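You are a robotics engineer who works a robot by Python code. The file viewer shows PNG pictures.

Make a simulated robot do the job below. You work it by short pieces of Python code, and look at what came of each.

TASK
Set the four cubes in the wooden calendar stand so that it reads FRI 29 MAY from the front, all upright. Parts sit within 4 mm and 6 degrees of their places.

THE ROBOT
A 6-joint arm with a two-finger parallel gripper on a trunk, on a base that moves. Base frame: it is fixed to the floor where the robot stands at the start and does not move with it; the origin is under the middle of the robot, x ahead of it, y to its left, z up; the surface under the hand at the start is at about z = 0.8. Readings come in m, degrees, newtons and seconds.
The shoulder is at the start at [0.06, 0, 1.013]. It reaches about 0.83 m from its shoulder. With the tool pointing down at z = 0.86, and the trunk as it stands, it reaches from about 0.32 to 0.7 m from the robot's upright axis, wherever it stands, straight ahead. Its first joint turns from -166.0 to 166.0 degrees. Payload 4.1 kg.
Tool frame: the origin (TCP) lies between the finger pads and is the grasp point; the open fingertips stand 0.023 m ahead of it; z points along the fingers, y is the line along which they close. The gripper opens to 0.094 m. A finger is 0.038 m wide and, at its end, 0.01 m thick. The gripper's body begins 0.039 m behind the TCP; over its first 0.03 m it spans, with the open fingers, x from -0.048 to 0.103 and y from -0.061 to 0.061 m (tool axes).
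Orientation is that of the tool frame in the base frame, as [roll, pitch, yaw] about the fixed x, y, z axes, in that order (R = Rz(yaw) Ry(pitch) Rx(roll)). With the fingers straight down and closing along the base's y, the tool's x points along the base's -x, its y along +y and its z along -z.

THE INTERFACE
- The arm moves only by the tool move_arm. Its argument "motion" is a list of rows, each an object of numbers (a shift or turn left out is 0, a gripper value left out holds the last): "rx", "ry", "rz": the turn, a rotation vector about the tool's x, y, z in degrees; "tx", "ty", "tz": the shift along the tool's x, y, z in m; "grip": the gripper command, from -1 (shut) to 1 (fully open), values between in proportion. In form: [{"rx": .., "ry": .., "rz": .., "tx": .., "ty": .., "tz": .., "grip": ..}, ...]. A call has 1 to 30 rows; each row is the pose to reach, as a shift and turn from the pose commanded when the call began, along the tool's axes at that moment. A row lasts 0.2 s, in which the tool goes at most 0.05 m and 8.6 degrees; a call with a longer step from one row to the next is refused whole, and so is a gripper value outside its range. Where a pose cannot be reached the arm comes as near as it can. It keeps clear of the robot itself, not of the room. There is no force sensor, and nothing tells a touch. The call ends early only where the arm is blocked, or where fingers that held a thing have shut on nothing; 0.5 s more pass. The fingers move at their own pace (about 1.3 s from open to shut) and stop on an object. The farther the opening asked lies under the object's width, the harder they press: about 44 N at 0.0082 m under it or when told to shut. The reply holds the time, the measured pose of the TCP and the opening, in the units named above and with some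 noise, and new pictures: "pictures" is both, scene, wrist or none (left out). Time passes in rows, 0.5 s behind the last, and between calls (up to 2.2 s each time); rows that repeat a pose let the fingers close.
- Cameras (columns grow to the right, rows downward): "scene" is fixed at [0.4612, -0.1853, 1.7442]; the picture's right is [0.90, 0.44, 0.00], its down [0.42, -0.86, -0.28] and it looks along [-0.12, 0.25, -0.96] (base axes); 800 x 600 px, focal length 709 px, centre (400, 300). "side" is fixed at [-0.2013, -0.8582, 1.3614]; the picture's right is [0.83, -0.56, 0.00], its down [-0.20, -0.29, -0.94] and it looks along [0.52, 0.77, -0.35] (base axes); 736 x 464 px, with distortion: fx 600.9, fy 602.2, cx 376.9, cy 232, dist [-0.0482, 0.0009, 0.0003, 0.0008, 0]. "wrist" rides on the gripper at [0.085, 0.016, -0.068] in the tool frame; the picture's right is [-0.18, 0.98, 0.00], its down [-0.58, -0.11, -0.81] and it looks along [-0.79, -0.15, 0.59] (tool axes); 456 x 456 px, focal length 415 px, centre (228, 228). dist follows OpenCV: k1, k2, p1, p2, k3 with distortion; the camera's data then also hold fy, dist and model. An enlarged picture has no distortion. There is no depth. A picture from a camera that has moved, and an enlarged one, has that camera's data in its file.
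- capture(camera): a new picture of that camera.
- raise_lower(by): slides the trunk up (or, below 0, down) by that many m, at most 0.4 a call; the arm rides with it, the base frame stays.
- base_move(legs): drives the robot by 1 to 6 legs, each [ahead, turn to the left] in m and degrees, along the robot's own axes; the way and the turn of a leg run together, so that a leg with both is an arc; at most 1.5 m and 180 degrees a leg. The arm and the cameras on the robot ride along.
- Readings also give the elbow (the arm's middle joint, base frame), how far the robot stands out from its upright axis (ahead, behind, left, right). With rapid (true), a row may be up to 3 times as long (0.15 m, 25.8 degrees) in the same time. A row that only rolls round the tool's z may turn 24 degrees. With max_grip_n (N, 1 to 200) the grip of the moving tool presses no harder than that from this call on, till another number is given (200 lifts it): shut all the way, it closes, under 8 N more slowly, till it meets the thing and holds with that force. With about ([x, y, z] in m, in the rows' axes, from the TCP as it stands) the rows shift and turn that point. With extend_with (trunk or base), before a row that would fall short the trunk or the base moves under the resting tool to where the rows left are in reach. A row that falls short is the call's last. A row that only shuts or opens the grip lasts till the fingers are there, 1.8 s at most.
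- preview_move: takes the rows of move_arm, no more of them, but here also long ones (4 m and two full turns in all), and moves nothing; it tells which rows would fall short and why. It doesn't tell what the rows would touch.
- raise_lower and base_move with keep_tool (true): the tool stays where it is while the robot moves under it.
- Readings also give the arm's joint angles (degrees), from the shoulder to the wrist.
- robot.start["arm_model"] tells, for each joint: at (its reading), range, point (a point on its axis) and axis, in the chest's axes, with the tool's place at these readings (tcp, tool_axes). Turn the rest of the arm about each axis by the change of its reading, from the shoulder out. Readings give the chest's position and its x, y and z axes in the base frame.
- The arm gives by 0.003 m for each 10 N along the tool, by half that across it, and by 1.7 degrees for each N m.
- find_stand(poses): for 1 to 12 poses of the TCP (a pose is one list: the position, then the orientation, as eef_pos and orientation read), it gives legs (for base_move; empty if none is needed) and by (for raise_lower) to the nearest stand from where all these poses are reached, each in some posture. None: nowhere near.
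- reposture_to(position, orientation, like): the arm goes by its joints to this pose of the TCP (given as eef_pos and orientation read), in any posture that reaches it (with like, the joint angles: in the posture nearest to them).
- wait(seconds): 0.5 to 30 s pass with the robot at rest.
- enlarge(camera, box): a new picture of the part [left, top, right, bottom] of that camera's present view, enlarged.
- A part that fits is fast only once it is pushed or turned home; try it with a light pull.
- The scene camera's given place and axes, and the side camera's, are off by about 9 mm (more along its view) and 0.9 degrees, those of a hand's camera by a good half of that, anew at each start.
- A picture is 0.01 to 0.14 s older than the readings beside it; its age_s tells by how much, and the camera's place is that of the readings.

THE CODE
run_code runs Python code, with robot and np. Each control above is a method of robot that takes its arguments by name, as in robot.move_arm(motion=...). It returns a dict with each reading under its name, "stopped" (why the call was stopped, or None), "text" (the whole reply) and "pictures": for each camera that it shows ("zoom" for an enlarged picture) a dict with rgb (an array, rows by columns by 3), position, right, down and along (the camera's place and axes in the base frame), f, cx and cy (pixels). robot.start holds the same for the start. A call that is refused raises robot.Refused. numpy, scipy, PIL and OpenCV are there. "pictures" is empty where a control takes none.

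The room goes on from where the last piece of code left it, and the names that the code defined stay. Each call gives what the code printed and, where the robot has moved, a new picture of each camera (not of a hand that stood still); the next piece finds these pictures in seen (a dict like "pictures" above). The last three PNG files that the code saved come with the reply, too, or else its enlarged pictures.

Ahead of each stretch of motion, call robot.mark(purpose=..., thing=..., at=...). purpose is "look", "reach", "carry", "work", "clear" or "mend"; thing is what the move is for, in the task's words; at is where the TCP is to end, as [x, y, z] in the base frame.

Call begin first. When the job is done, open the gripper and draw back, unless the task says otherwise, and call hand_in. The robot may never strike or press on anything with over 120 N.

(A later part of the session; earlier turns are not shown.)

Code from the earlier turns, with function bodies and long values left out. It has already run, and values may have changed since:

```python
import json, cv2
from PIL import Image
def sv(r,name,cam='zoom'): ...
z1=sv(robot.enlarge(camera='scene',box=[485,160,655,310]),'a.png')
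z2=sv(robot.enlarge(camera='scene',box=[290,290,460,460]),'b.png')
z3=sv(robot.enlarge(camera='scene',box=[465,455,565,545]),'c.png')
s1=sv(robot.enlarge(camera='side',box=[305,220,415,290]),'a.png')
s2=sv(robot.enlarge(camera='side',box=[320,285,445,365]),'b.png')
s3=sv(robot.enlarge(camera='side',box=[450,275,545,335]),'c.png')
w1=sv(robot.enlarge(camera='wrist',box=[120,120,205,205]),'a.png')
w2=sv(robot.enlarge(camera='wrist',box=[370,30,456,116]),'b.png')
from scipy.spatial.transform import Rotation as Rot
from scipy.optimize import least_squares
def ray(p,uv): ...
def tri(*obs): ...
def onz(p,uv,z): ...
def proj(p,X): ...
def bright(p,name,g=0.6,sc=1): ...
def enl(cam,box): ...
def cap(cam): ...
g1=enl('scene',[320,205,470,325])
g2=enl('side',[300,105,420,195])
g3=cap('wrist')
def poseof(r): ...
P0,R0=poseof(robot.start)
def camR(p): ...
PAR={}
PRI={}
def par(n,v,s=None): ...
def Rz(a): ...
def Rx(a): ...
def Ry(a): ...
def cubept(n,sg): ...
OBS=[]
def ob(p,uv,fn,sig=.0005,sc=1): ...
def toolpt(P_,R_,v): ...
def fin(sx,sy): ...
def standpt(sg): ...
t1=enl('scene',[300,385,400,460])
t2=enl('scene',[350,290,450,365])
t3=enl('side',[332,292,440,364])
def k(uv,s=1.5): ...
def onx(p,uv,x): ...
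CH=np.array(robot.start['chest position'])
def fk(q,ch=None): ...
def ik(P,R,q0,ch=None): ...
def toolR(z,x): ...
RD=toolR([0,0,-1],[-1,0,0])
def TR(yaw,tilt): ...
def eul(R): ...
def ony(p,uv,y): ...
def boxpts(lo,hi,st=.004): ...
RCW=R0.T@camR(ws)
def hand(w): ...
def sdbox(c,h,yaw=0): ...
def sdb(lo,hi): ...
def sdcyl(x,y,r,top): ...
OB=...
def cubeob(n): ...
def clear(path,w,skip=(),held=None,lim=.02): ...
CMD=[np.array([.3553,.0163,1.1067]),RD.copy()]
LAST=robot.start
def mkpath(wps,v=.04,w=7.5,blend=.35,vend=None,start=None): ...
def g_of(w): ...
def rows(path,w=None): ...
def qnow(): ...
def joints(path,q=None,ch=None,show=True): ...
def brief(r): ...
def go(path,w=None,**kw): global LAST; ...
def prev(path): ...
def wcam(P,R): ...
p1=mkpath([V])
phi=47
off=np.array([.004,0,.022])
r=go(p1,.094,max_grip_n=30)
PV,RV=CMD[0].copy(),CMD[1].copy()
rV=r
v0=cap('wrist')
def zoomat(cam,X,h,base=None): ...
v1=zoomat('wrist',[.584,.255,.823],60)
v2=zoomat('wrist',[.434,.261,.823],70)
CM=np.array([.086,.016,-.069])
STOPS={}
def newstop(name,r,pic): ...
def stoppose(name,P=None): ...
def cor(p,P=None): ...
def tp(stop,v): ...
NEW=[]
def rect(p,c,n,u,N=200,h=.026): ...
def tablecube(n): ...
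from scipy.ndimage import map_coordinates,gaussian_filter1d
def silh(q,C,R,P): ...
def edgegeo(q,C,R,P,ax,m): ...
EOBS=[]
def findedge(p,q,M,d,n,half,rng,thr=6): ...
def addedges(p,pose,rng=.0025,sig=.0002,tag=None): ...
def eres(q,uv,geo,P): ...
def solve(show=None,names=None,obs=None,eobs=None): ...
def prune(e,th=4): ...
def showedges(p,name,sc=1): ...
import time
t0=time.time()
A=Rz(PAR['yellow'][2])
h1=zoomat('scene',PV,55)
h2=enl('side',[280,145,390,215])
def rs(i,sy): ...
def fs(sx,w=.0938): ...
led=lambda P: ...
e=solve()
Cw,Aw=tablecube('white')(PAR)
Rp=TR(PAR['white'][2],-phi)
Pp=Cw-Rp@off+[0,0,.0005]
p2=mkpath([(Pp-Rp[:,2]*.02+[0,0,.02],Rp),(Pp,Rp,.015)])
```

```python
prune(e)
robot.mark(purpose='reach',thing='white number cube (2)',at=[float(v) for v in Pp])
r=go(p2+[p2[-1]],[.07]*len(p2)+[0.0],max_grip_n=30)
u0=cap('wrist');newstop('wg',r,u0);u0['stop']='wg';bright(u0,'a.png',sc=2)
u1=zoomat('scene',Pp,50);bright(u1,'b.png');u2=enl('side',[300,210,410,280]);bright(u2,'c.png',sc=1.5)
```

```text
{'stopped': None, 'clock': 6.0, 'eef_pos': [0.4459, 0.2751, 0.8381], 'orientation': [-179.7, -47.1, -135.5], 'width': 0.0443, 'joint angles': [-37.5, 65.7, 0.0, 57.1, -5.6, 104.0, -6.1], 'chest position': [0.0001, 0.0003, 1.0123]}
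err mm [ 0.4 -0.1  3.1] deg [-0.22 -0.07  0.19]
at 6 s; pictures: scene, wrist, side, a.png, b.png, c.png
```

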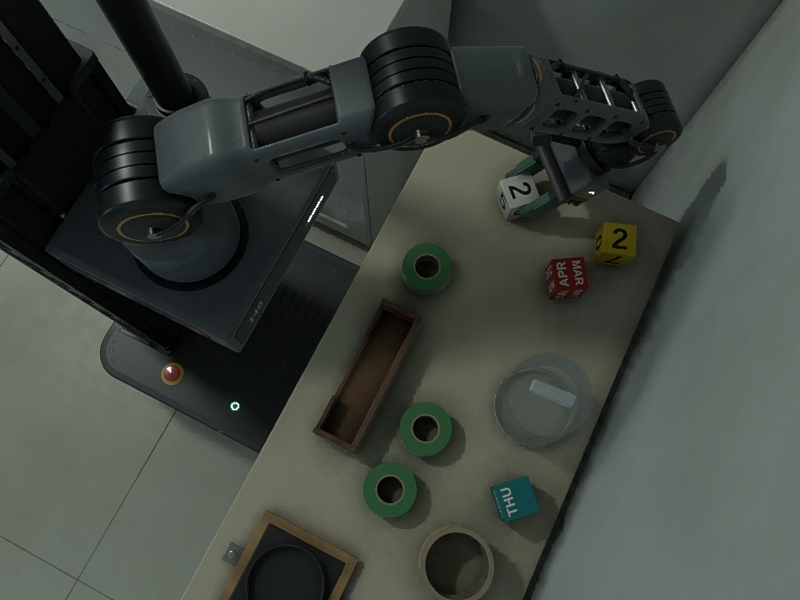

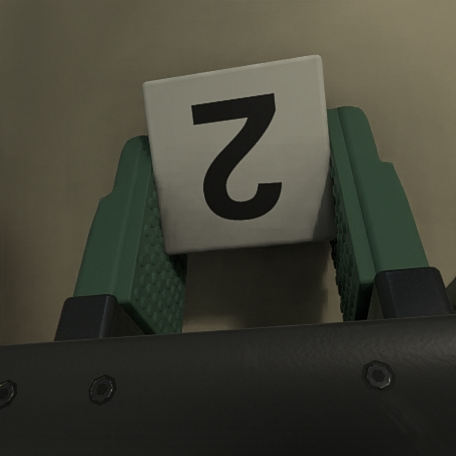

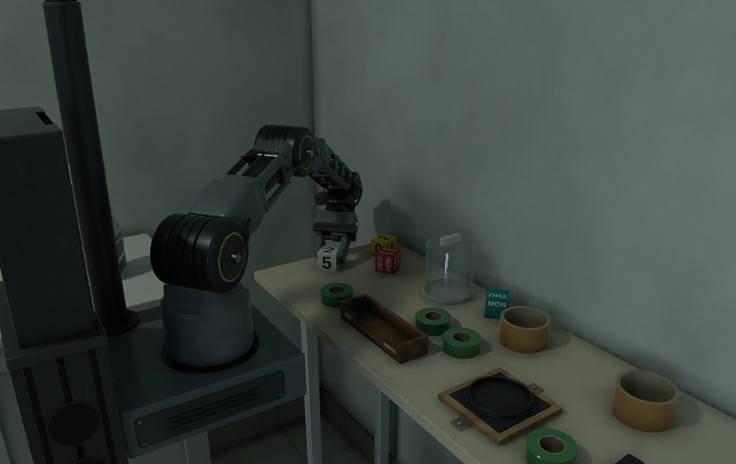

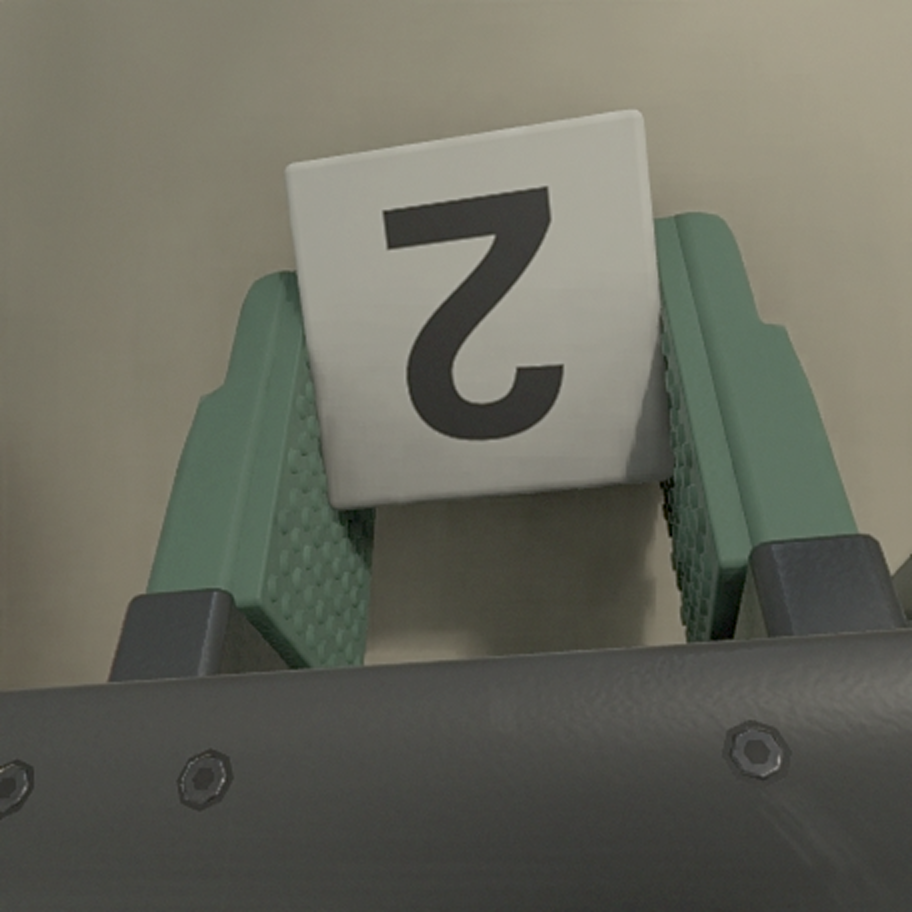

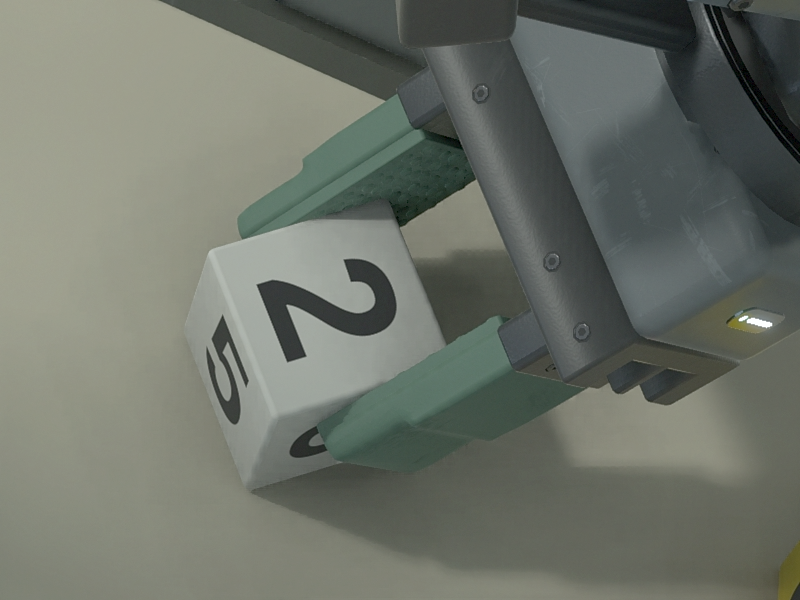

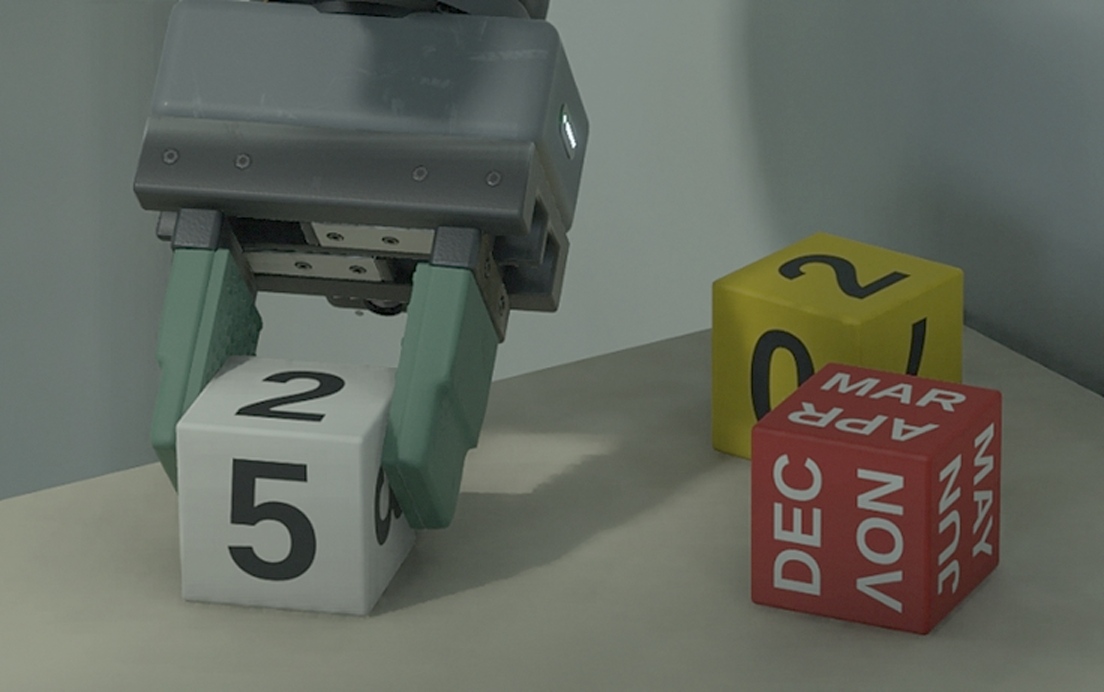

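```python
print('cmd',CMD[0],'cam-derived',u0['position']-camR(u0)@RCW.T@CM,'fk',fk(qnow())[0])
PRI['st_wg']=(np.zeros(6),np.array([.001]*3+[.002]*3))
for uv,f in [((480,93),rs(1,1)),((551,262),rs(1,-1)),((581,331),rs(2,-1))]: ob(u1,uv,tp('wg',f),.0003)
for uv,f in [((170,156),rs(2,1)),((242,161),rs(1,1)),((420,173),rs(1,-1)),((493,178),rs(2,-1))]: ob(u2,uv,tp('wg',f),.0003,1.5)
par('white2',PAR['white'])
for p in (u0,u1,u2): print(addedges(p,tablecube('white2'),.002))
e=solve();prune(e)
Pt,Rt=stoppose('wg');print(Pt-CMD[0])
C,A=tablecube('white2')(PAR);HELD=(Rt.T@(C-Pt),Rt.T@A);print(HELD)
showedges(u0,'a.png',2)
```

```text
cmd [0.4455 0.2752 0.835 ] cam-derived [0.445  0.2744 0.8371] fk [0.4459 0.2752 0.8353]
4
5
5
scene [ 0.0031 -0.0014 -0.0009 -0.0118  0.0027 -0.0068] +- [0.0014 0.0012 0.0027 0.0012 0.0015 0.0018]
side [ 0.007  -0.0035  0.0041  0.006  -0.0006 -0.0033] +- [0.0023 0.0011 0.0038 0.0007 0.0018 0.0009]
wrist [-0.0057 -0.004  -0.0022  0.0041 -0.0023 -0.0059] +- [0.0003 0.0006 0.0007 0.0018 0.002  0.0018]
zt [0.8001] +- [0.0008]
s [0.0448] +- [0.0002]
white [ 0.432   0.2619 44.4934] +- [0.0005 0.0006 0.2049]
yellow [ 0.5818  0.2563 19.1062] +- [0.0008 0.0007 0.2277]
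red [ 0.5405  0.1804 31.8856] +- [0.0007 0.0006 0.211 ]
teal [ 0.5947 -0.1161 43.5971] +- [0.0009 0.0011 0.1772]
fin [0.0183 0.0477 0.023 ] +- [0.0002 0.0002 0.0007]
rs [ 0.0263  0.0216  0.0393 -0.048 ] +- [0.0003 0.0001 0.0002 0.0008]
fs [ 0.0101 -0.0624 -0.0325] +- [0.0002 0.0003 0.0008]
led [ 0.0066 -0.0486 -0.0749] +- [0.0004 0.0004 0.0008]
stand [ 0.3608 -0.0576 -0.0403  0.0298  0.0988  0.0352] +- [0.0007 0.001  0.1462 0.0002 0.0004 0.0003]
st_0 [-0.0002  0.0004  0.0001 -0.0002  0.     -0.    ] +- [0.0006 0.0007 0.0005 0.0014 0.0015 0.0015]
st_v [ 0.0001 -0.0003 -0.     -0.0006 -0.0003 -0.    ] +- [0.0005 0.0006 0.0004 0.0015 0.0014 0.0015]
rad [0.0015] +- [0.0002]
st_wg [ 0.0003 -0.0001 -0.0004 -0.0005 -0.0007  0.0001] +- [0.0005 0.0006 0.0006 0.0019 0.002  0.0018]
white2 [ 0.4323  0.2614 44.5774] +- [0.0005 0.0006 0.227 ]
median 0.30394718734232673 outliers [(np.int64(182), 'side', 3.6)]
[ 0.0002 -0.0004  0.0013]
(array([0.0028, 0.    , 0.0232]), array([[-0.6808,  0.0015,  0.7325],
       [-0.0012,  1.    , -0.0031],
       [-0.7325, -0.003 , -0.6808]]))
at 6 s; pictures: a.png
```

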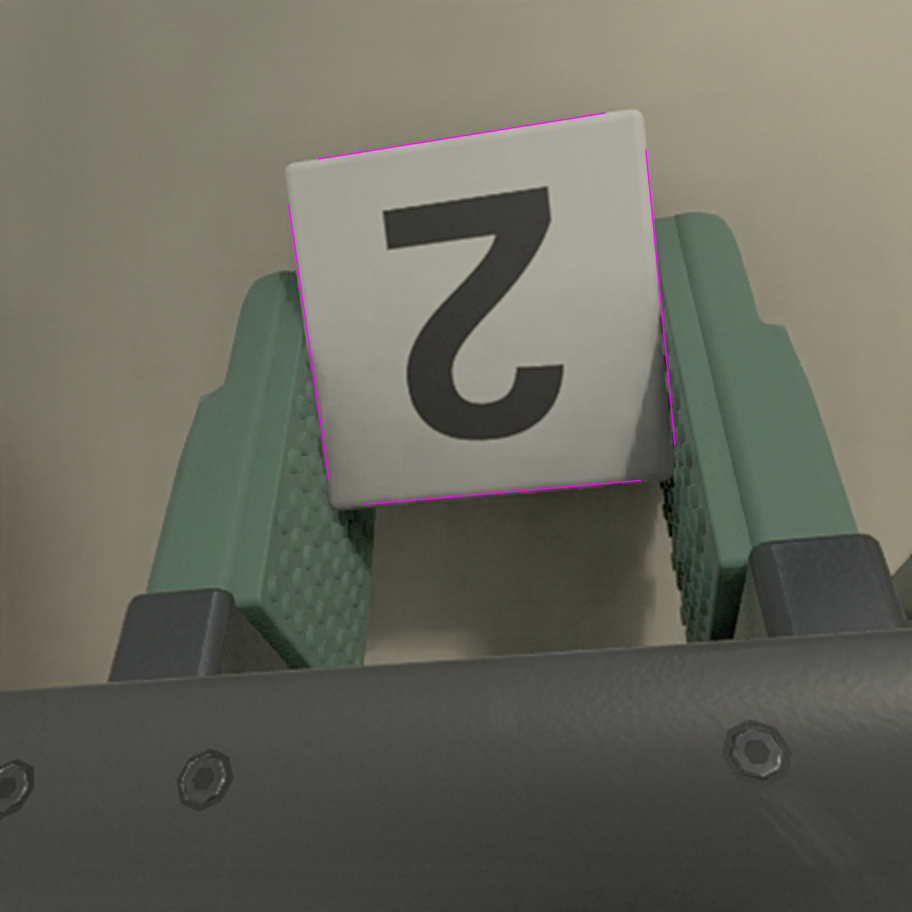

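```python
par('sw',[.008,.008,.005,.0285,.012],[.001,.001,.001,.001,.001]) # side wall, back wall, plate, plate height, lip height
par('srad',[.0008],.0002)
OBS[:]=[(p,uv,fn,(.002 if any(p is t for t in (t1,t2,t3)) else sig)) for p,uv,fn,sig in OBS]
def sboxes(P):
    hx,hy,H=P['stand'][3:6];ts,tb,tf,hp,hl=P['sw']
    return {'back':([hx-tb,-hy+ts,0],[hx,hy-ts,H]),'left':([-hx,hy-ts,0],[hx,hy,H]),'right':([-hx,-hy,0],[hx,-hy+ts,H]),
      'day':([-hx,.046,0],[-hx+tf,hy-ts,hp]),'month':([-hx,-hy+ts,0],[-hx+tf,-.046,hp]),'lip':([-hx,-.045,0],[-hx+tf,.045,hl])}
def sgeo(q,P,b,m,sp='stand'):
    lo,hi=map(np.array,sboxes(P)[b]);m=np.array(m,float);ax=int(np.where(m==0)[0][0]);R=Rz(P[sp][2]);r_=P['srad'][0]
    M=np.array([P[sp][0],P[sp][1],P['zt'][0]])+R@((lo+hi)/2+m*((hi-lo)/2-r_));d=R[:,ax]
    n=np.cross(d,M-q['position']);n/=np.linalg.norm(n)
    if n@(R@m)<0:n=-n
    return M+n*r_,d,n
def eres(q,uv,geo,P):
    M,d,n=geo(q,P);z=(M-q['position'])@q['along']
    D=q['along']+np.outer((uv[:,0]-q['cx'])/q['f'],q['right'])+np.outer((uv[:,1]-q['cy'])/q['f'],q['down'])
    return (q['position']+D*z-M)@n
SE={'scene':[('back',(-1,0,1)),('right',(0,1,1)),('left',(0,1,1)),('day',(-1,0,1)),('month',(-1,0,1)),('lip',(-1,0,1))],
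    'side':[('back',(1,0,1)),('left',(0,1,1)),('right',(0,1,1)),('day',(1,0,1)),('month',(1,0,1)),('lip',(1,0,1)),('lip',(-1,0,-1)),('day',(-1,0,-1)),('month',(-1,0,-1)),('right',(0,-1,-1)),('right',(1,-1,0)),('left',(-1,1,0))]}
def addstand(p,edges=None,rng=.0013,sp='stand',sig=.00015):
    q=cor(p);got=[]
    for b,m in edges or SE[p['cam']]:
        lo,hi=map(np.array,sboxes(PAR)[b]);L=(hi-lo)[list(m).index(0)]
        uv=findedge(p,q,*sgeo(q,PAR,b,m,sp),L/2-.003,rng,thr=2)
        if uv is not None: EOBS.append((p,uv,(lambda q,P,b=b,m=m:sgeo(q,P,b,m,sp)),sig,(b,m)));got.append(b)
    return got
t4=enl('scene',[265,292,480,458])
for p in (t4,t3): print(addstand(p))
print(addstand(t1,[('right',(0,1,1)),('month',(-1,0,1))]))
e=solve(['stand','sw','srad','zt','s']);print([(o[4],round(x,1)) for o,x in zip(EOBS,e) if o[4]])
showedges(t4,'a.png',1.5);showedges(t3,'b.png',1.5)
```

```text
['back', 'right', 'left', 'day', 'month', 'lip']
['back', 'left', 'right', 'day', 'month', 'lip', 'lip', 'day', 'month', 'right', 'right', 'left']
['right', 'month']
stand [ 0.3606 -0.0576 -0.0364  0.0299  0.0989  0.0359] +- [0.0007 0.0009 0.1098 0.0001 0.0003 0.0002]
sw [0.0078 0.0077 0.0057 0.0291 0.012 ] +- [0.0002 0.0002 0.0007 0.0006 0.0006]
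srad [0.0007] +- [0.0002]
zt [0.8001] +- [0.0008]
s [0.0448] +- [0.0002]
median 0.3045544480784689 outliers [(np.int64(182), 'side', 3.8)]
[(('back', (-1, 0, 1)), np.float64(0.2)), (('right', (0, 1, 1)), np.float64(1.5)), (('left', (0, 1, 1)), np.float64(0.4)), (('day', (-1, 0, 1)), np.float64(0.9)), (('month', (-1, 0, 1)), np.float64(0.5)), (('lip', (-1, 0, 1)), np.float64(0.4)), (('back', (1, 0, 1)), np.float64(0.3)), (('left', (0, 1, 1)), np.float64(0.5)), (('right', (0, 1, 1)), np.float64(0.3)), (('day', (1, 0, 1)), np.float64(0.3)), (('month', (1, 0, 1)), np.float64(1.1)), (('lip', (1, 0, 1)), np.float64(0.4)), (('lip', (-1, 0, -1)), np.float64(0.4)), (('day', (-1, 0, -1)), np.float64(0.3)), (('month', (-1, 0, -1)), np.float64(0.5)), (('right', (0, -1, -1)), np.float64(0.3)), (('right', (1, -1, 0)), np.float64(0.4)), (('left', (-1, 1, 0)), np.float64(0.7)), (('right', (0, 1, 1)), np.float64(0.7)), (('month', (-1, 0, 1)), np.float64(0.4))]
at 6 s; pictures: a.png, b.png
```

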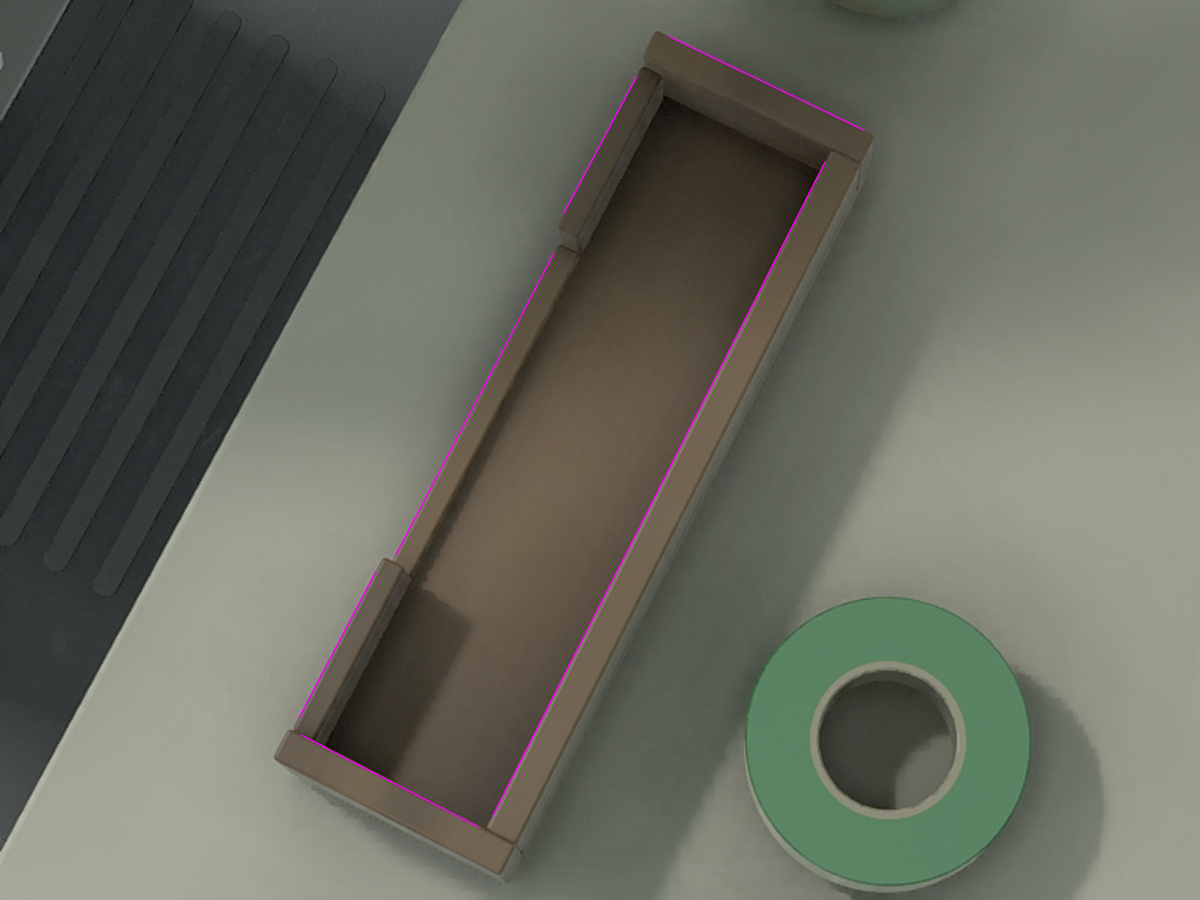

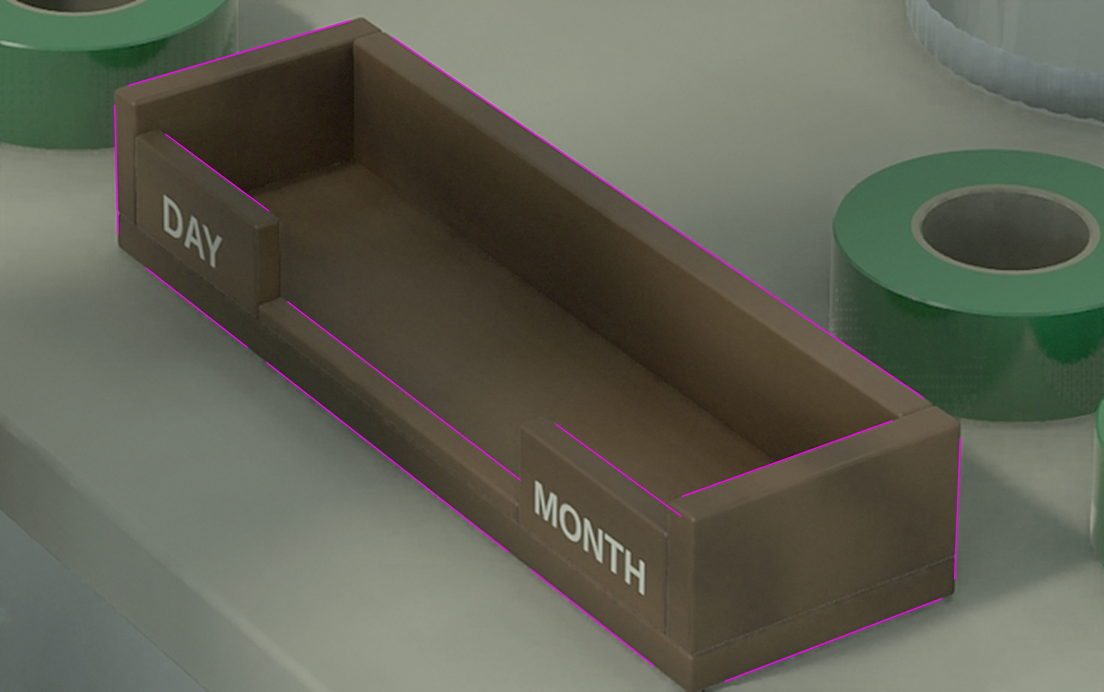

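```python
def standobs():
    c=np.array([PAR['stand'][0],PAR['stand'][1],PAR['zt'][0]])
    for b,(lo,hi) in sboxes(PAR).items(): OB['s'+b]=sdb(c+lo,c+hi)
standobs();OB.pop('white')
XS,YS=.3594,-.0576
Rq=TR(0,43);Cq=np.array([XS,YS+.021,.8306]);Pq=Cq-Rq@HELD[0]
H1=Pq+[.09,0,.045]
p3=mkpath([(CMD[0]+[-.004,-.004,.05],CMD[1],.03),(np.array([.44,.14,.925]),TR(20,-5)),(np.array([.432,-.012,.92]),TR(-1.5,30)),(H1,Rq)])
joints(p3);print(clear(p3,.0445,held=HELD));prev(p3)
print(ik(Pq,Rq,[7,20,140,-10,-25,5],CH+[-.09,0,0]),ik(Pq+[0,0,.045],Rq,[7,20,140,-10,-25,5],CH+[-.09,0,0]))
print(robot.find_stand(poses=[list(Pq+[.09,0,0])+list(eul(Rq)),list(Pq+[.08,0,0])+list(eul(Rq)),list(H1)+list(eul(Rq))])['text'])
print(clear([(Pq,Rq)],.06))
```

```text
[[-37.4  64.5  58.   -5.3 104.2  -6.2   0. ]
 [-37.4  61.4  59.9  -5.4 105.3  -6.3   0. ]
 [-36.5  56.5  64.9  -5.1 102.9  -5.5   0. ]
 [-34.6  50.1  73.2  -4.5  95.5  -3.7   0. ]
 [-32.3  43.8  81.5  -3.9  87.3  -2.1   0. ]
 [-29.9  38.1  88.8  -3.3  79.6  -0.8   0. ]
 [-27.4  32.6  95.6  -2.7  72.2   0.1   0. ]
 [-24.6  27.3 102.   -1.8  64.8   0.5   0. ]
 [-21.7  22.3 108.   -0.9  57.6   0.6   0. ]
 [-18.6  17.8 114.   -0.8  50.1   1.1   0. ]
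 [-15.4  13.8 119.9  -2.   42.2   2.4   0. ]
 [-11.9  10.2 125.6  -3.3  34.    3.7   0. ]
 [ -7.9   7.2 130.7  -4.3  25.6   4.5   0. ]
 [ -3.7   4.9 135.3  -4.4  17.3   4.4   0. ]
 [  0.6   3.8 139.4  -0.6   8.2  -0.1   0. ]
 [  4.4   4.9 143.2 -30.8  -4.1  27.8   0. ]
 [  7.3   7.7 145.8 -18.  -15.1  12.1   0. ]
 [  8.2   8.9 146.5 -17.5 -18.9  10.6   0. ]]
[(0.0064, ('held', 'table'), 0), (0.0127, ('f+', 'table'), 0), (0.0127, ('f-', 'table'), 0)]
would fall short: row 16, 17, 18 (row 16: the arm can't take that pose from this posture; short by 0.009 m and 3.0 degrees; another posture of the arm reaches the last pose; with extend_with the robot looks for a place from which the rows are in reach)
(array([  8.2284,  19.1303, 146.0975, -11.8042, -28.4537,   4.3809]), np.float64(2.515973559892775e-13)) (array([  8.2272,   8.9323, 146.4629, -17.4873, -18.9275,  10.5656]), np.float64(8.947312814003026e-11))
legs: []
by: -0.1
[(0.0016, ('f+', 'sday'), 0), (0.0117, ('f+', 'sfloor'), 0), (0.0117, ('f-', 'sfloor'), 0), (0.0123, ('f+', 'sback'), 0), (0.0123, ('f-', 'sback'), 0), (0.0133, ('f-', 'slip'), 0), (0.0146, ('f+', 'slip'), 0), (0.0192, ('f+', 'table'), 0), (0.0192, ('f-', 'table'), 0)]
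at 6 s; pictures: scene, wrist, side
```

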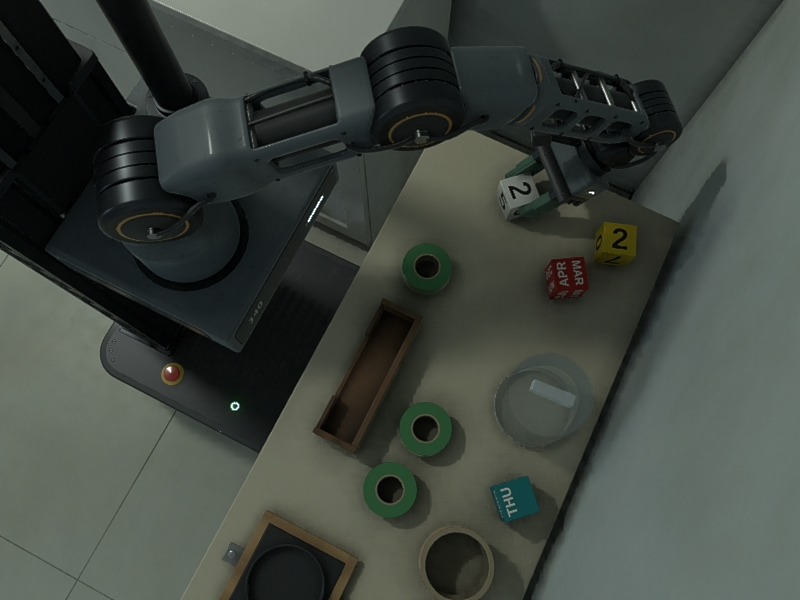

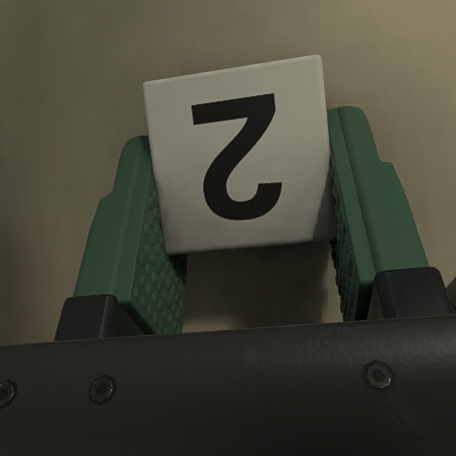

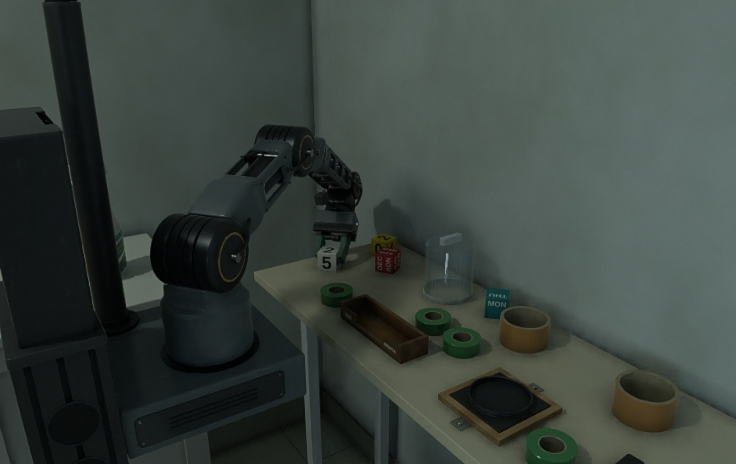

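```python
for dx in (.10,.115,.13):
    H1=Pq+[dx,0,.045]
    p3=mkpath([(CMD[0]+[-.004,-.004,.05],CMD[1],.03),(np.array([.45,.14,.925]),TR(20,-5)),(np.array([H1[0],-.012,.92]),TR(-1.8,30)),(H1,Rq)])
    L=joints(p3,show=False);print(dx,np.round(L[-5:],1));prev(p3)
    print(robot.find_stand(poses=[list(Pq+[dx,0,0])+list(eul(Rq)),list(H1)+list(eul(Rq))])['text'])
    # by joints
    qa=L[8,:6];qb=L[-1,:6];pj=p3[:9]+[fk(qa+(qb-qa)*t)[:2] for t in np.linspace(0,1,11)[1:]];prev(pj)
```

```text
0.1 [[ -3.6   6.9 132.8  -4.5  17.8   4.6   0. ]
 [  0.5   5.8 136.8  -1.7   8.7   1.3   0. ]
 [  4.2   6.7 140.9 -32.1  -3.5  29.5   0. ]
 [  6.9   9.1 143.7 -17.9 -14.3  12.4   0. ]
 [  7.9  10.2 144.6 -17.4 -18.3  10.8   0. ]]
would fall short: row 16, 17, 18 (row 16: the arm can't take that pose from this posture; short by 0.008 m and 3.0 degrees; another posture of the arm reaches the last pose; with extend_with the robot looks for a place from which the rows are in reach)
legs: []
by: 0.0
every row is in reach
0.115 [[ -3.5   8.7 130.4  -4.2  18.4   4.2   0. ]
 [  0.5   7.9 134.1  -1.7   9.4   1.3   0. ]
 [  4.    8.8 138.  -38.4  -2.8  36.    0. ]
 [  6.6  11.1 140.8 -18.1 -13.4  12.9   0. ]
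 [  7.5  12.1 141.7 -17.4 -17.3  11.2   0. ]]
would fall short: row 16, 17, 18 (row 16: the arm can't take that pose from this posture; short by 0.007 m and 3.0 degrees; another posture of the arm reaches the last pose; with extend_with the robot looks for a place from which the rows are in reach)
legs: []
by: 0.0
every row is in reach
0.13 [[ -3.4  10.5 128.   -3.9  19.    3.8   0. ]
 [  0.5   9.9 131.3  -1.6  10.1   1.2   0. ]
 [  3.8  10.9 135.  -50.5  -2.1  48.3   0. ]
 [  6.2  13.  137.9 -18.6 -12.4  13.7   0. ]
 [  7.1  13.9 138.8 -17.6 -16.2  11.7   0. ]]
would fall short: row 16, 17, 18 (row 16: the arm can't take that pose from this posture; short by 0.006 m and 2.0 degrees; another posture of the arm reaches the last pose; with extend_with the robot looks for a place from which the rows are in reach)
legs: []
by: 0.0
every row is in reach
at 6 s; pictures: scene, wrist, side
```

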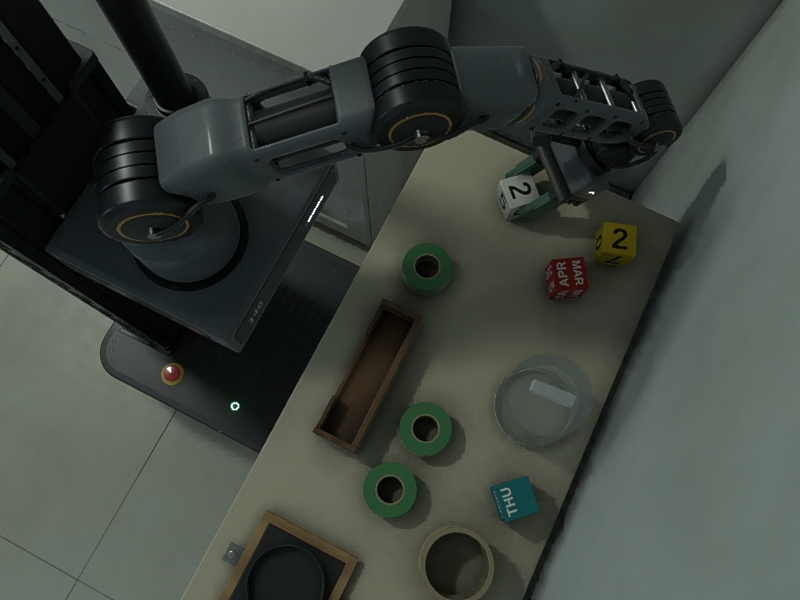

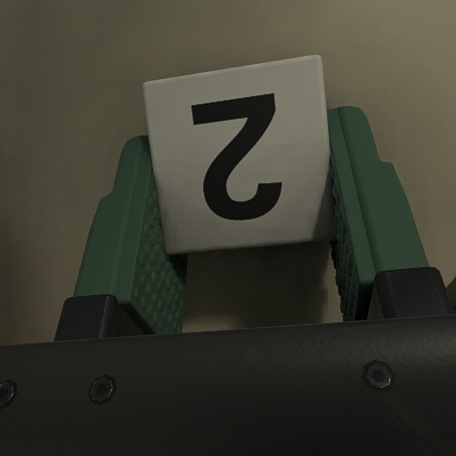

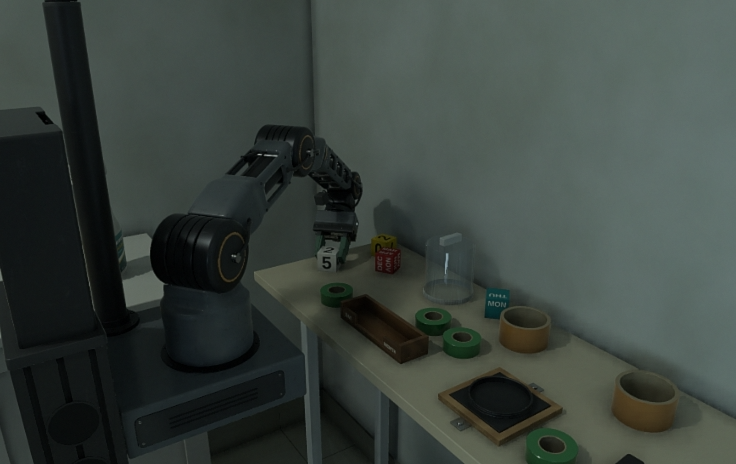

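```python
def mkjoint(wps,v=.04,w=7.3,start=None,q=None,ch=None):
    ch=np.array(LAST['chest position']) if ch is None else ch;q=qnow() if q is None else q
    W=[tuple(start or CMD)]+list(wps);Q=[]
    for x in W:
        q,e=ik(x[0],x[1],x[3] if len(x)>3 else q,ch);Q.append(q)
        if e>.5: print('IK short',e,q)
    A=[]
    for (a,b),x in zip(zip(Q[:-1],Q[1:]),W[1:]):
        vv=x[2] if len(x)>2 else v;ts=np.linspace(0,1,41);F=[fk(a+(b-a)*t,ch)[:2] for t in ts]
        c=np.r_[0,np.cumsum([max(np.linalg.norm(f2[0]-f1[0])/vv,np.degrees(Rot.from_matrix(f2[1]@f1[1].T).magnitude())/w,np.abs(b-a).max()/40/11,1e-6) for f1,f2 in zip(F[:-1],F[1:])])]
        m=max(2,int(round(c[-1]*50)));A.append(a+np.outer(np.interp(np.arange(m)/m*c[-1],c,ts),b-a))
    A=np.r_[np.concatenate(A),[Q[-1]]];K=min(90,len(A));A=np.r_[[A[0]]*(K-1),A,[A[-1]]*(K-1)]
    A=np.stack([np.convolve(A[:,j],np.ones(K)/K,'valid') for j in range(6)],1)
    n=int(np.ceil((len(A)-1)/50));idx=np.round(np.arange(1,n+1)*(len(A)-1)/n).astype(int)
    out=[]
    for i in idx:
        P,R=fk(A[i],ch)[:2];out.append((P,Rot.from_matrix(R).as_matrix()))
    out[-1]=(np.array(W[-1][0],float),W[-1][1]);return out
H1=Pq+[.11,0,.045]
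p3=mkjoint([(CMD[0]+[-.006,-.008,.05],TR(44.5,-43),.03),(H1,Rq,.04,[7,12,141,-17,-17,11])])
joints(p3);cl=clear(p3,.0445,held=HELD,lim=.04);print(cl);tx=robot.preview_move(motion=rows(p3))['text'];print(tx);print(np.array([p[0] for p in p3]))
if tx.startswith('every') and all(c[0]>.012 or c[2]<2 for c in cl):
    robot.mark(purpose='carry',thing='white number cube (2)',at=[float(v) for v in Pq])
    r=go(p3)
```

```text
[[-37.4  64.   58.7  -5.3 103.4  -6.2   0. ]
 [-37.2  59.4  62.8  -5.2 102.   -6.3   0. ]
 [-35.7  54.6  68.   -5.5  97.7  -5.9   0. ]
 [-32.8  51.1  73.6  -6.3  89.7  -4.8   0. ]
 [-29.5  48.   79.1  -7.2  81.1  -3.5   0. ]
 [-26.2  44.7  84.7  -8.1  72.4  -2.2   0. ]
 [-23.   41.5  90.3  -9.   63.7  -0.9   0. ]
 [-19.6  38.2  96.   -9.9  54.8   0.4   0. ]
 [-16.3  35.  101.7 -10.8  46.    1.7   0. ]
 [-12.9  31.7 107.5 -11.8  37.    3.    0. ]
 [ -9.6  28.4 113.2 -12.7  28.2   4.3   0. ]
 [ -6.2  25.  119.  -13.6  19.1   5.6   0. ]
 [ -2.8  21.7 124.7 -14.5  10.2   6.9   0. ]
 [  0.6  18.4 130.6 -15.5   1.1   8.3   0. ]
 [  4.   15.1 136.4 -16.4  -7.9   9.6   0. ]
 [  6.7  12.4 141.1 -17.2 -15.2  10.7   0. ]
 [  7.6  11.5 142.6 -17.4 -17.6  11.    0. ]]
[(-0.0211, ('held', 'jar'), 11), (-0.0178, ('f-', 'jar'), 11), (-0.0174, ('body', 'jar'), 10), (-0.0068, ('box', 'jar'), 10), (-0.0051, ('held', 'table'), 8), (0.0032, ('held', 'red'), 5), (0.0058, ('box', 'jarh'), 11), (0.0065, ('body', 'jarh'), 10), (0.0067, ('f-', 'red'), 5), (0.0071, ('f+', 'jar'), 13), (0.0088, ('f+', 'red'), 6), (0.0127, ('f+', 'table'), 0), (0.0127, ('f-', 'table'), 0), (0.0187, ('held', 'tape2'), 14), (0.0188, ('f-', 'jarh'), 10), (0.0276, ('f-', 'tape2'), 13), (0.0341, ('neck', 'jar'), 9), (0.0344, ('neck', 'jarh'), 10), (0.0353, ('body', 'red'), 7), (0.0364, ('body', 'yellow'),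 0), (0.0383, ('held', 'jarh'), 13), (0.0384, ('cam', 'sday'), 16), (0.0386, ('cam', 'sback'), 13)]
every row is in reach
[[ 0.445   0.2743  0.8428]
 [ 0.443   0.2706  0.8654]
 [ 0.4471  0.2578  0.8781]
 [ 0.4608  0.2348  0.8728]
 [ 0.4746  0.2099  0.8655]
 [ 0.4867  0.1838  0.8595]
 [ 0.4962  0.158   0.8553]
 [ 0.5034  0.1317  0.8527]
 [ 0.5078  0.1063  0.8519]
 [ 0.5094  0.081   0.8529]
 [ 0.5081  0.0573  0.8556]
 [ 0.5036  0.0345  0.8601]
 [ 0.4963  0.0139  0.8661]
 [ 0.4859 -0.0051  0.8739]
 [ 0.4729 -0.0215  0.883 ]
 [ 0.4602 -0.0331  0.8915]
 [ 0.4556 -0.0366  0.8945]]
at 6 s; pictures: scene, wrist, side
```

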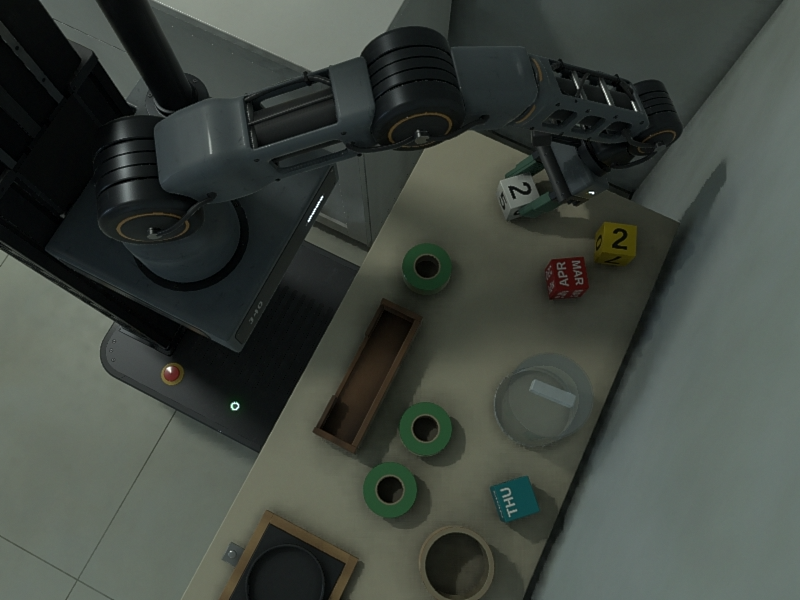

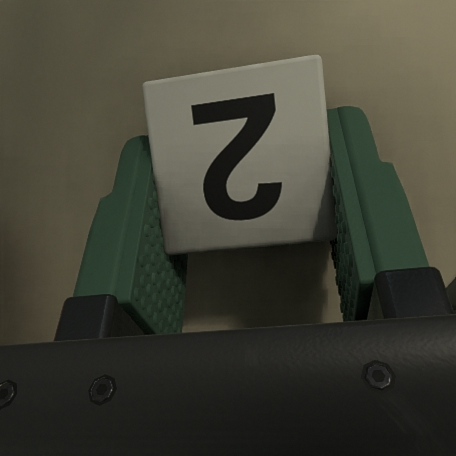

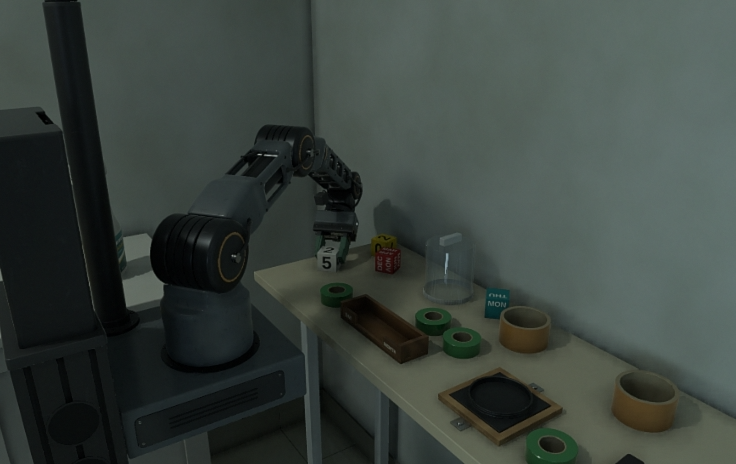

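```python
p3=mkjoint([(CMD[0]+[-.006,-.008,.05],TR(44.5,-43),.03),(np.array([.44,.17,.915]),TR(24,-14)),(np.array([.44,.06,.92]),TR(10,14)),(H1,Rq,.04,[7,12,141,-17,-17,11])])
L=joints(p3,show=False);print(np.round(L[-7:],1));cl=clear(p3,.0445,held=HELD,lim=.04);print(cl);tx=robot.preview_move(motion=rows(p3))['text'];print(tx);print(np.array([p[0] for p in p3]))
if tx.startswith('every') and all(c[0]>.015 or c[2]<2 for c in cl):
    robot.mark(purpose='carry',thing='white number cube (2)',at=[float(v) for v in Pq])
    r=go(p3)
```

```text
[[-11.5  12.6 123.3   0.5  35.1  -1.3   0. ]
 [ -8.   10.  128.3  -0.8  26.3  -0.7   0. ]
 [ -4.4   9.9 131.9  -4.3  16.2   1.8   0. ]
 [ -0.6  10.4 135.3  -8.4   5.5   4.7   0. ]
 [  3.3  10.9 138.8 -12.7  -5.4   7.7   0. ]
 [  6.5  11.3 141.6 -16.2 -14.5  10.2   0. ]
 [  7.6  11.5 142.6 -17.4 -17.6  11.    0. ]]
[(0.0066, ('held', 'table'), 0), (0.0133, ('f+', 'table'), 0), (0.0133, ('f-', 'table'), 0), (0.023, ('held', 'jar'), 14), (0.0272, ('held', 'tape2'), 15), (0.03, ('f+', 'jar'), 14), (0.0337, ('f-', 'jar'), 13), (0.0367, ('body', 'yellow'), 0), (0.0384, ('cam', 'sday'), 16), (0.0387, ('f-', 'tape2'), 16)]
every row is in reach
[[ 0.445   0.2743  0.8434]
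 [ 0.4427  0.2702  0.8673]
 [ 0.4427  0.2583  0.8863]
 [ 0.4458  0.2393  0.8945]
 [ 0.4471  0.2192  0.9009]
 [ 0.4459  0.1991  0.907 ]
 [ 0.4429  0.1787  0.9123]
 [ 0.443   0.1558  0.9144]
 [ 0.4455  0.1308  0.9147]
 [ 0.4459  0.105   0.9158]
 [ 0.4437  0.0794  0.9178]
 [ 0.4448  0.0532  0.9154]
 [ 0.4518  0.0265  0.9073]
 [ 0.4573  0.0017  0.9   ]
 [ 0.4587 -0.0192  0.8958]
 [ 0.4569 -0.0327  0.8945]
 [ 0.4556 -0.0366  0.8945]]
{'stopped': None, 'clock': 9.9, 'eef_pos': [0.4558, -0.0368, 0.8937], 'orientation': [179.9, 43.2, 179.9], 'width': 0.0443, 'joint angles': [7.6, 11.5, 0.0, 142.7, -17.0, -17.9, 10.8], 'chest position': [0.0001, 0.0002, 1.0123]}
err mm [ 0.2 -0.2 -0.8] deg [ 0.07 -0.2  -0.03]
at 10 s; pictures: scene, wrist, side
```

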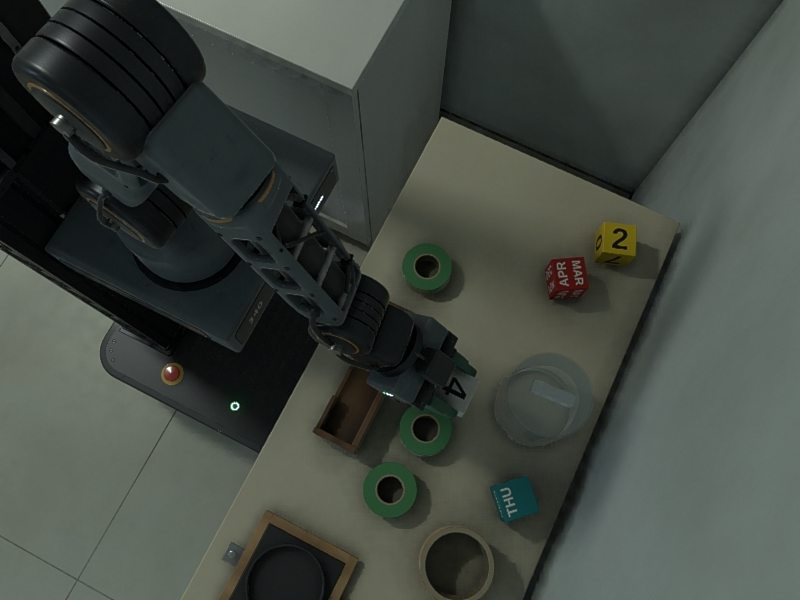

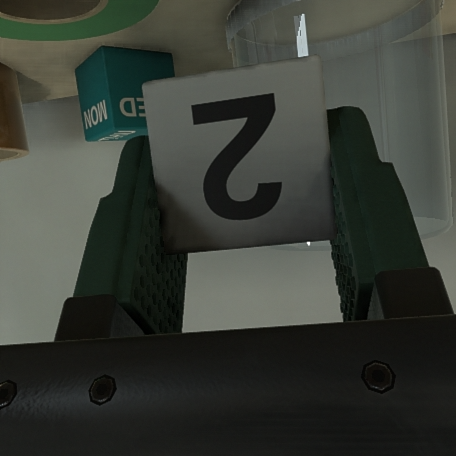

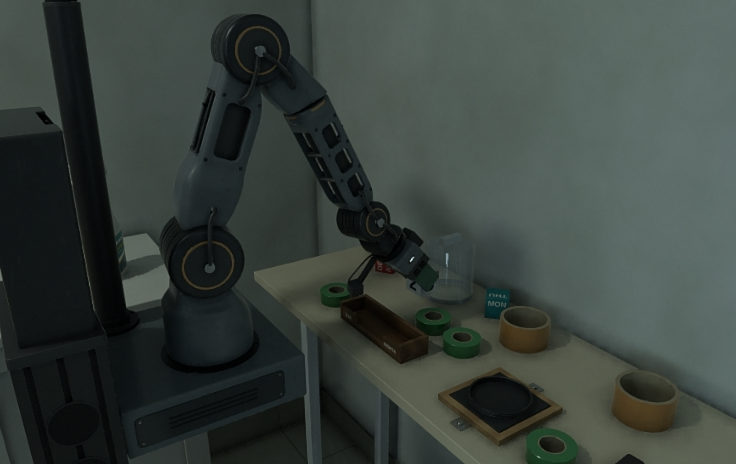

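```python
def snap(name,X=None,hs=55,hd=45,save=True):
    X=CMD[0] if X is None else X
    w_=cap('wrist');newstop(name,LAST,w_);w_['stop']=name
    a=zoomat('scene',X,hs);b=zoomat('side',X,hd)
    if save: bright(w_,'a.png',sc=2);bright(a,'b.png');bright(b,'c.png',sc=1.5)
    return w_,a,b
A1=snap('h1',save=False)
A1t=zoomat('wrist',[.595,-.116,.823],65);A1t['stop']='h1'
robot.mark(purpose='carry',thing='white number cube (2)',at=[float(v) for v in Pq])
ch0=np.array(LAST['chest position']);ax0=np.array(LAST['chest axes']).T
r=robot.base_move(legs=[[-.11,0]]);print(r['text']);LAST=r
ch1=np.array(r['chest position']);ax1=Rot.from_matrix(np.array(r['chest axes']).T).as_matrix()
CMD[:]=[ch1+ax1@(CMD[0]-ch0),ax1@CMD[1]];print(CMD[0],eul(CMD[1]))
A2=snap('h2',np.array([.36,-.055,.85]),85,60)
```

```text
clock: 11.1
eef_pos: [0.3448, -0.0363, 0.8949]
orientation: [180.0, 43.1, 179.9]
width: 0.0441
joint angles: [7.5, 11.5, 0.0, 142.7, -17.0, -17.8, 10.8]
elbow: [0.0438, -0.0157, 1.3147]
trunk travel left (down, up): [-0.443, 0.147]
robot x, y, heading: [-0.1089, 0.0004, 0.0]
stands out: [0.485, 0.255, 0.274, 0.268]
chest position: [-0.1112, -0.0001, 1.0123]
chest axes: [[1.0, 0.0001, -0.0005], [-0.0001, 1.0, -0.0001], [0.0005, 0.0001, 1.0]]
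[ 0.3443 -0.0369  0.8943] [-179.9922   42.9714 -179.9889]
at 11 s; pictures: scene, wrist, side, a.png, b.png, c.png
```

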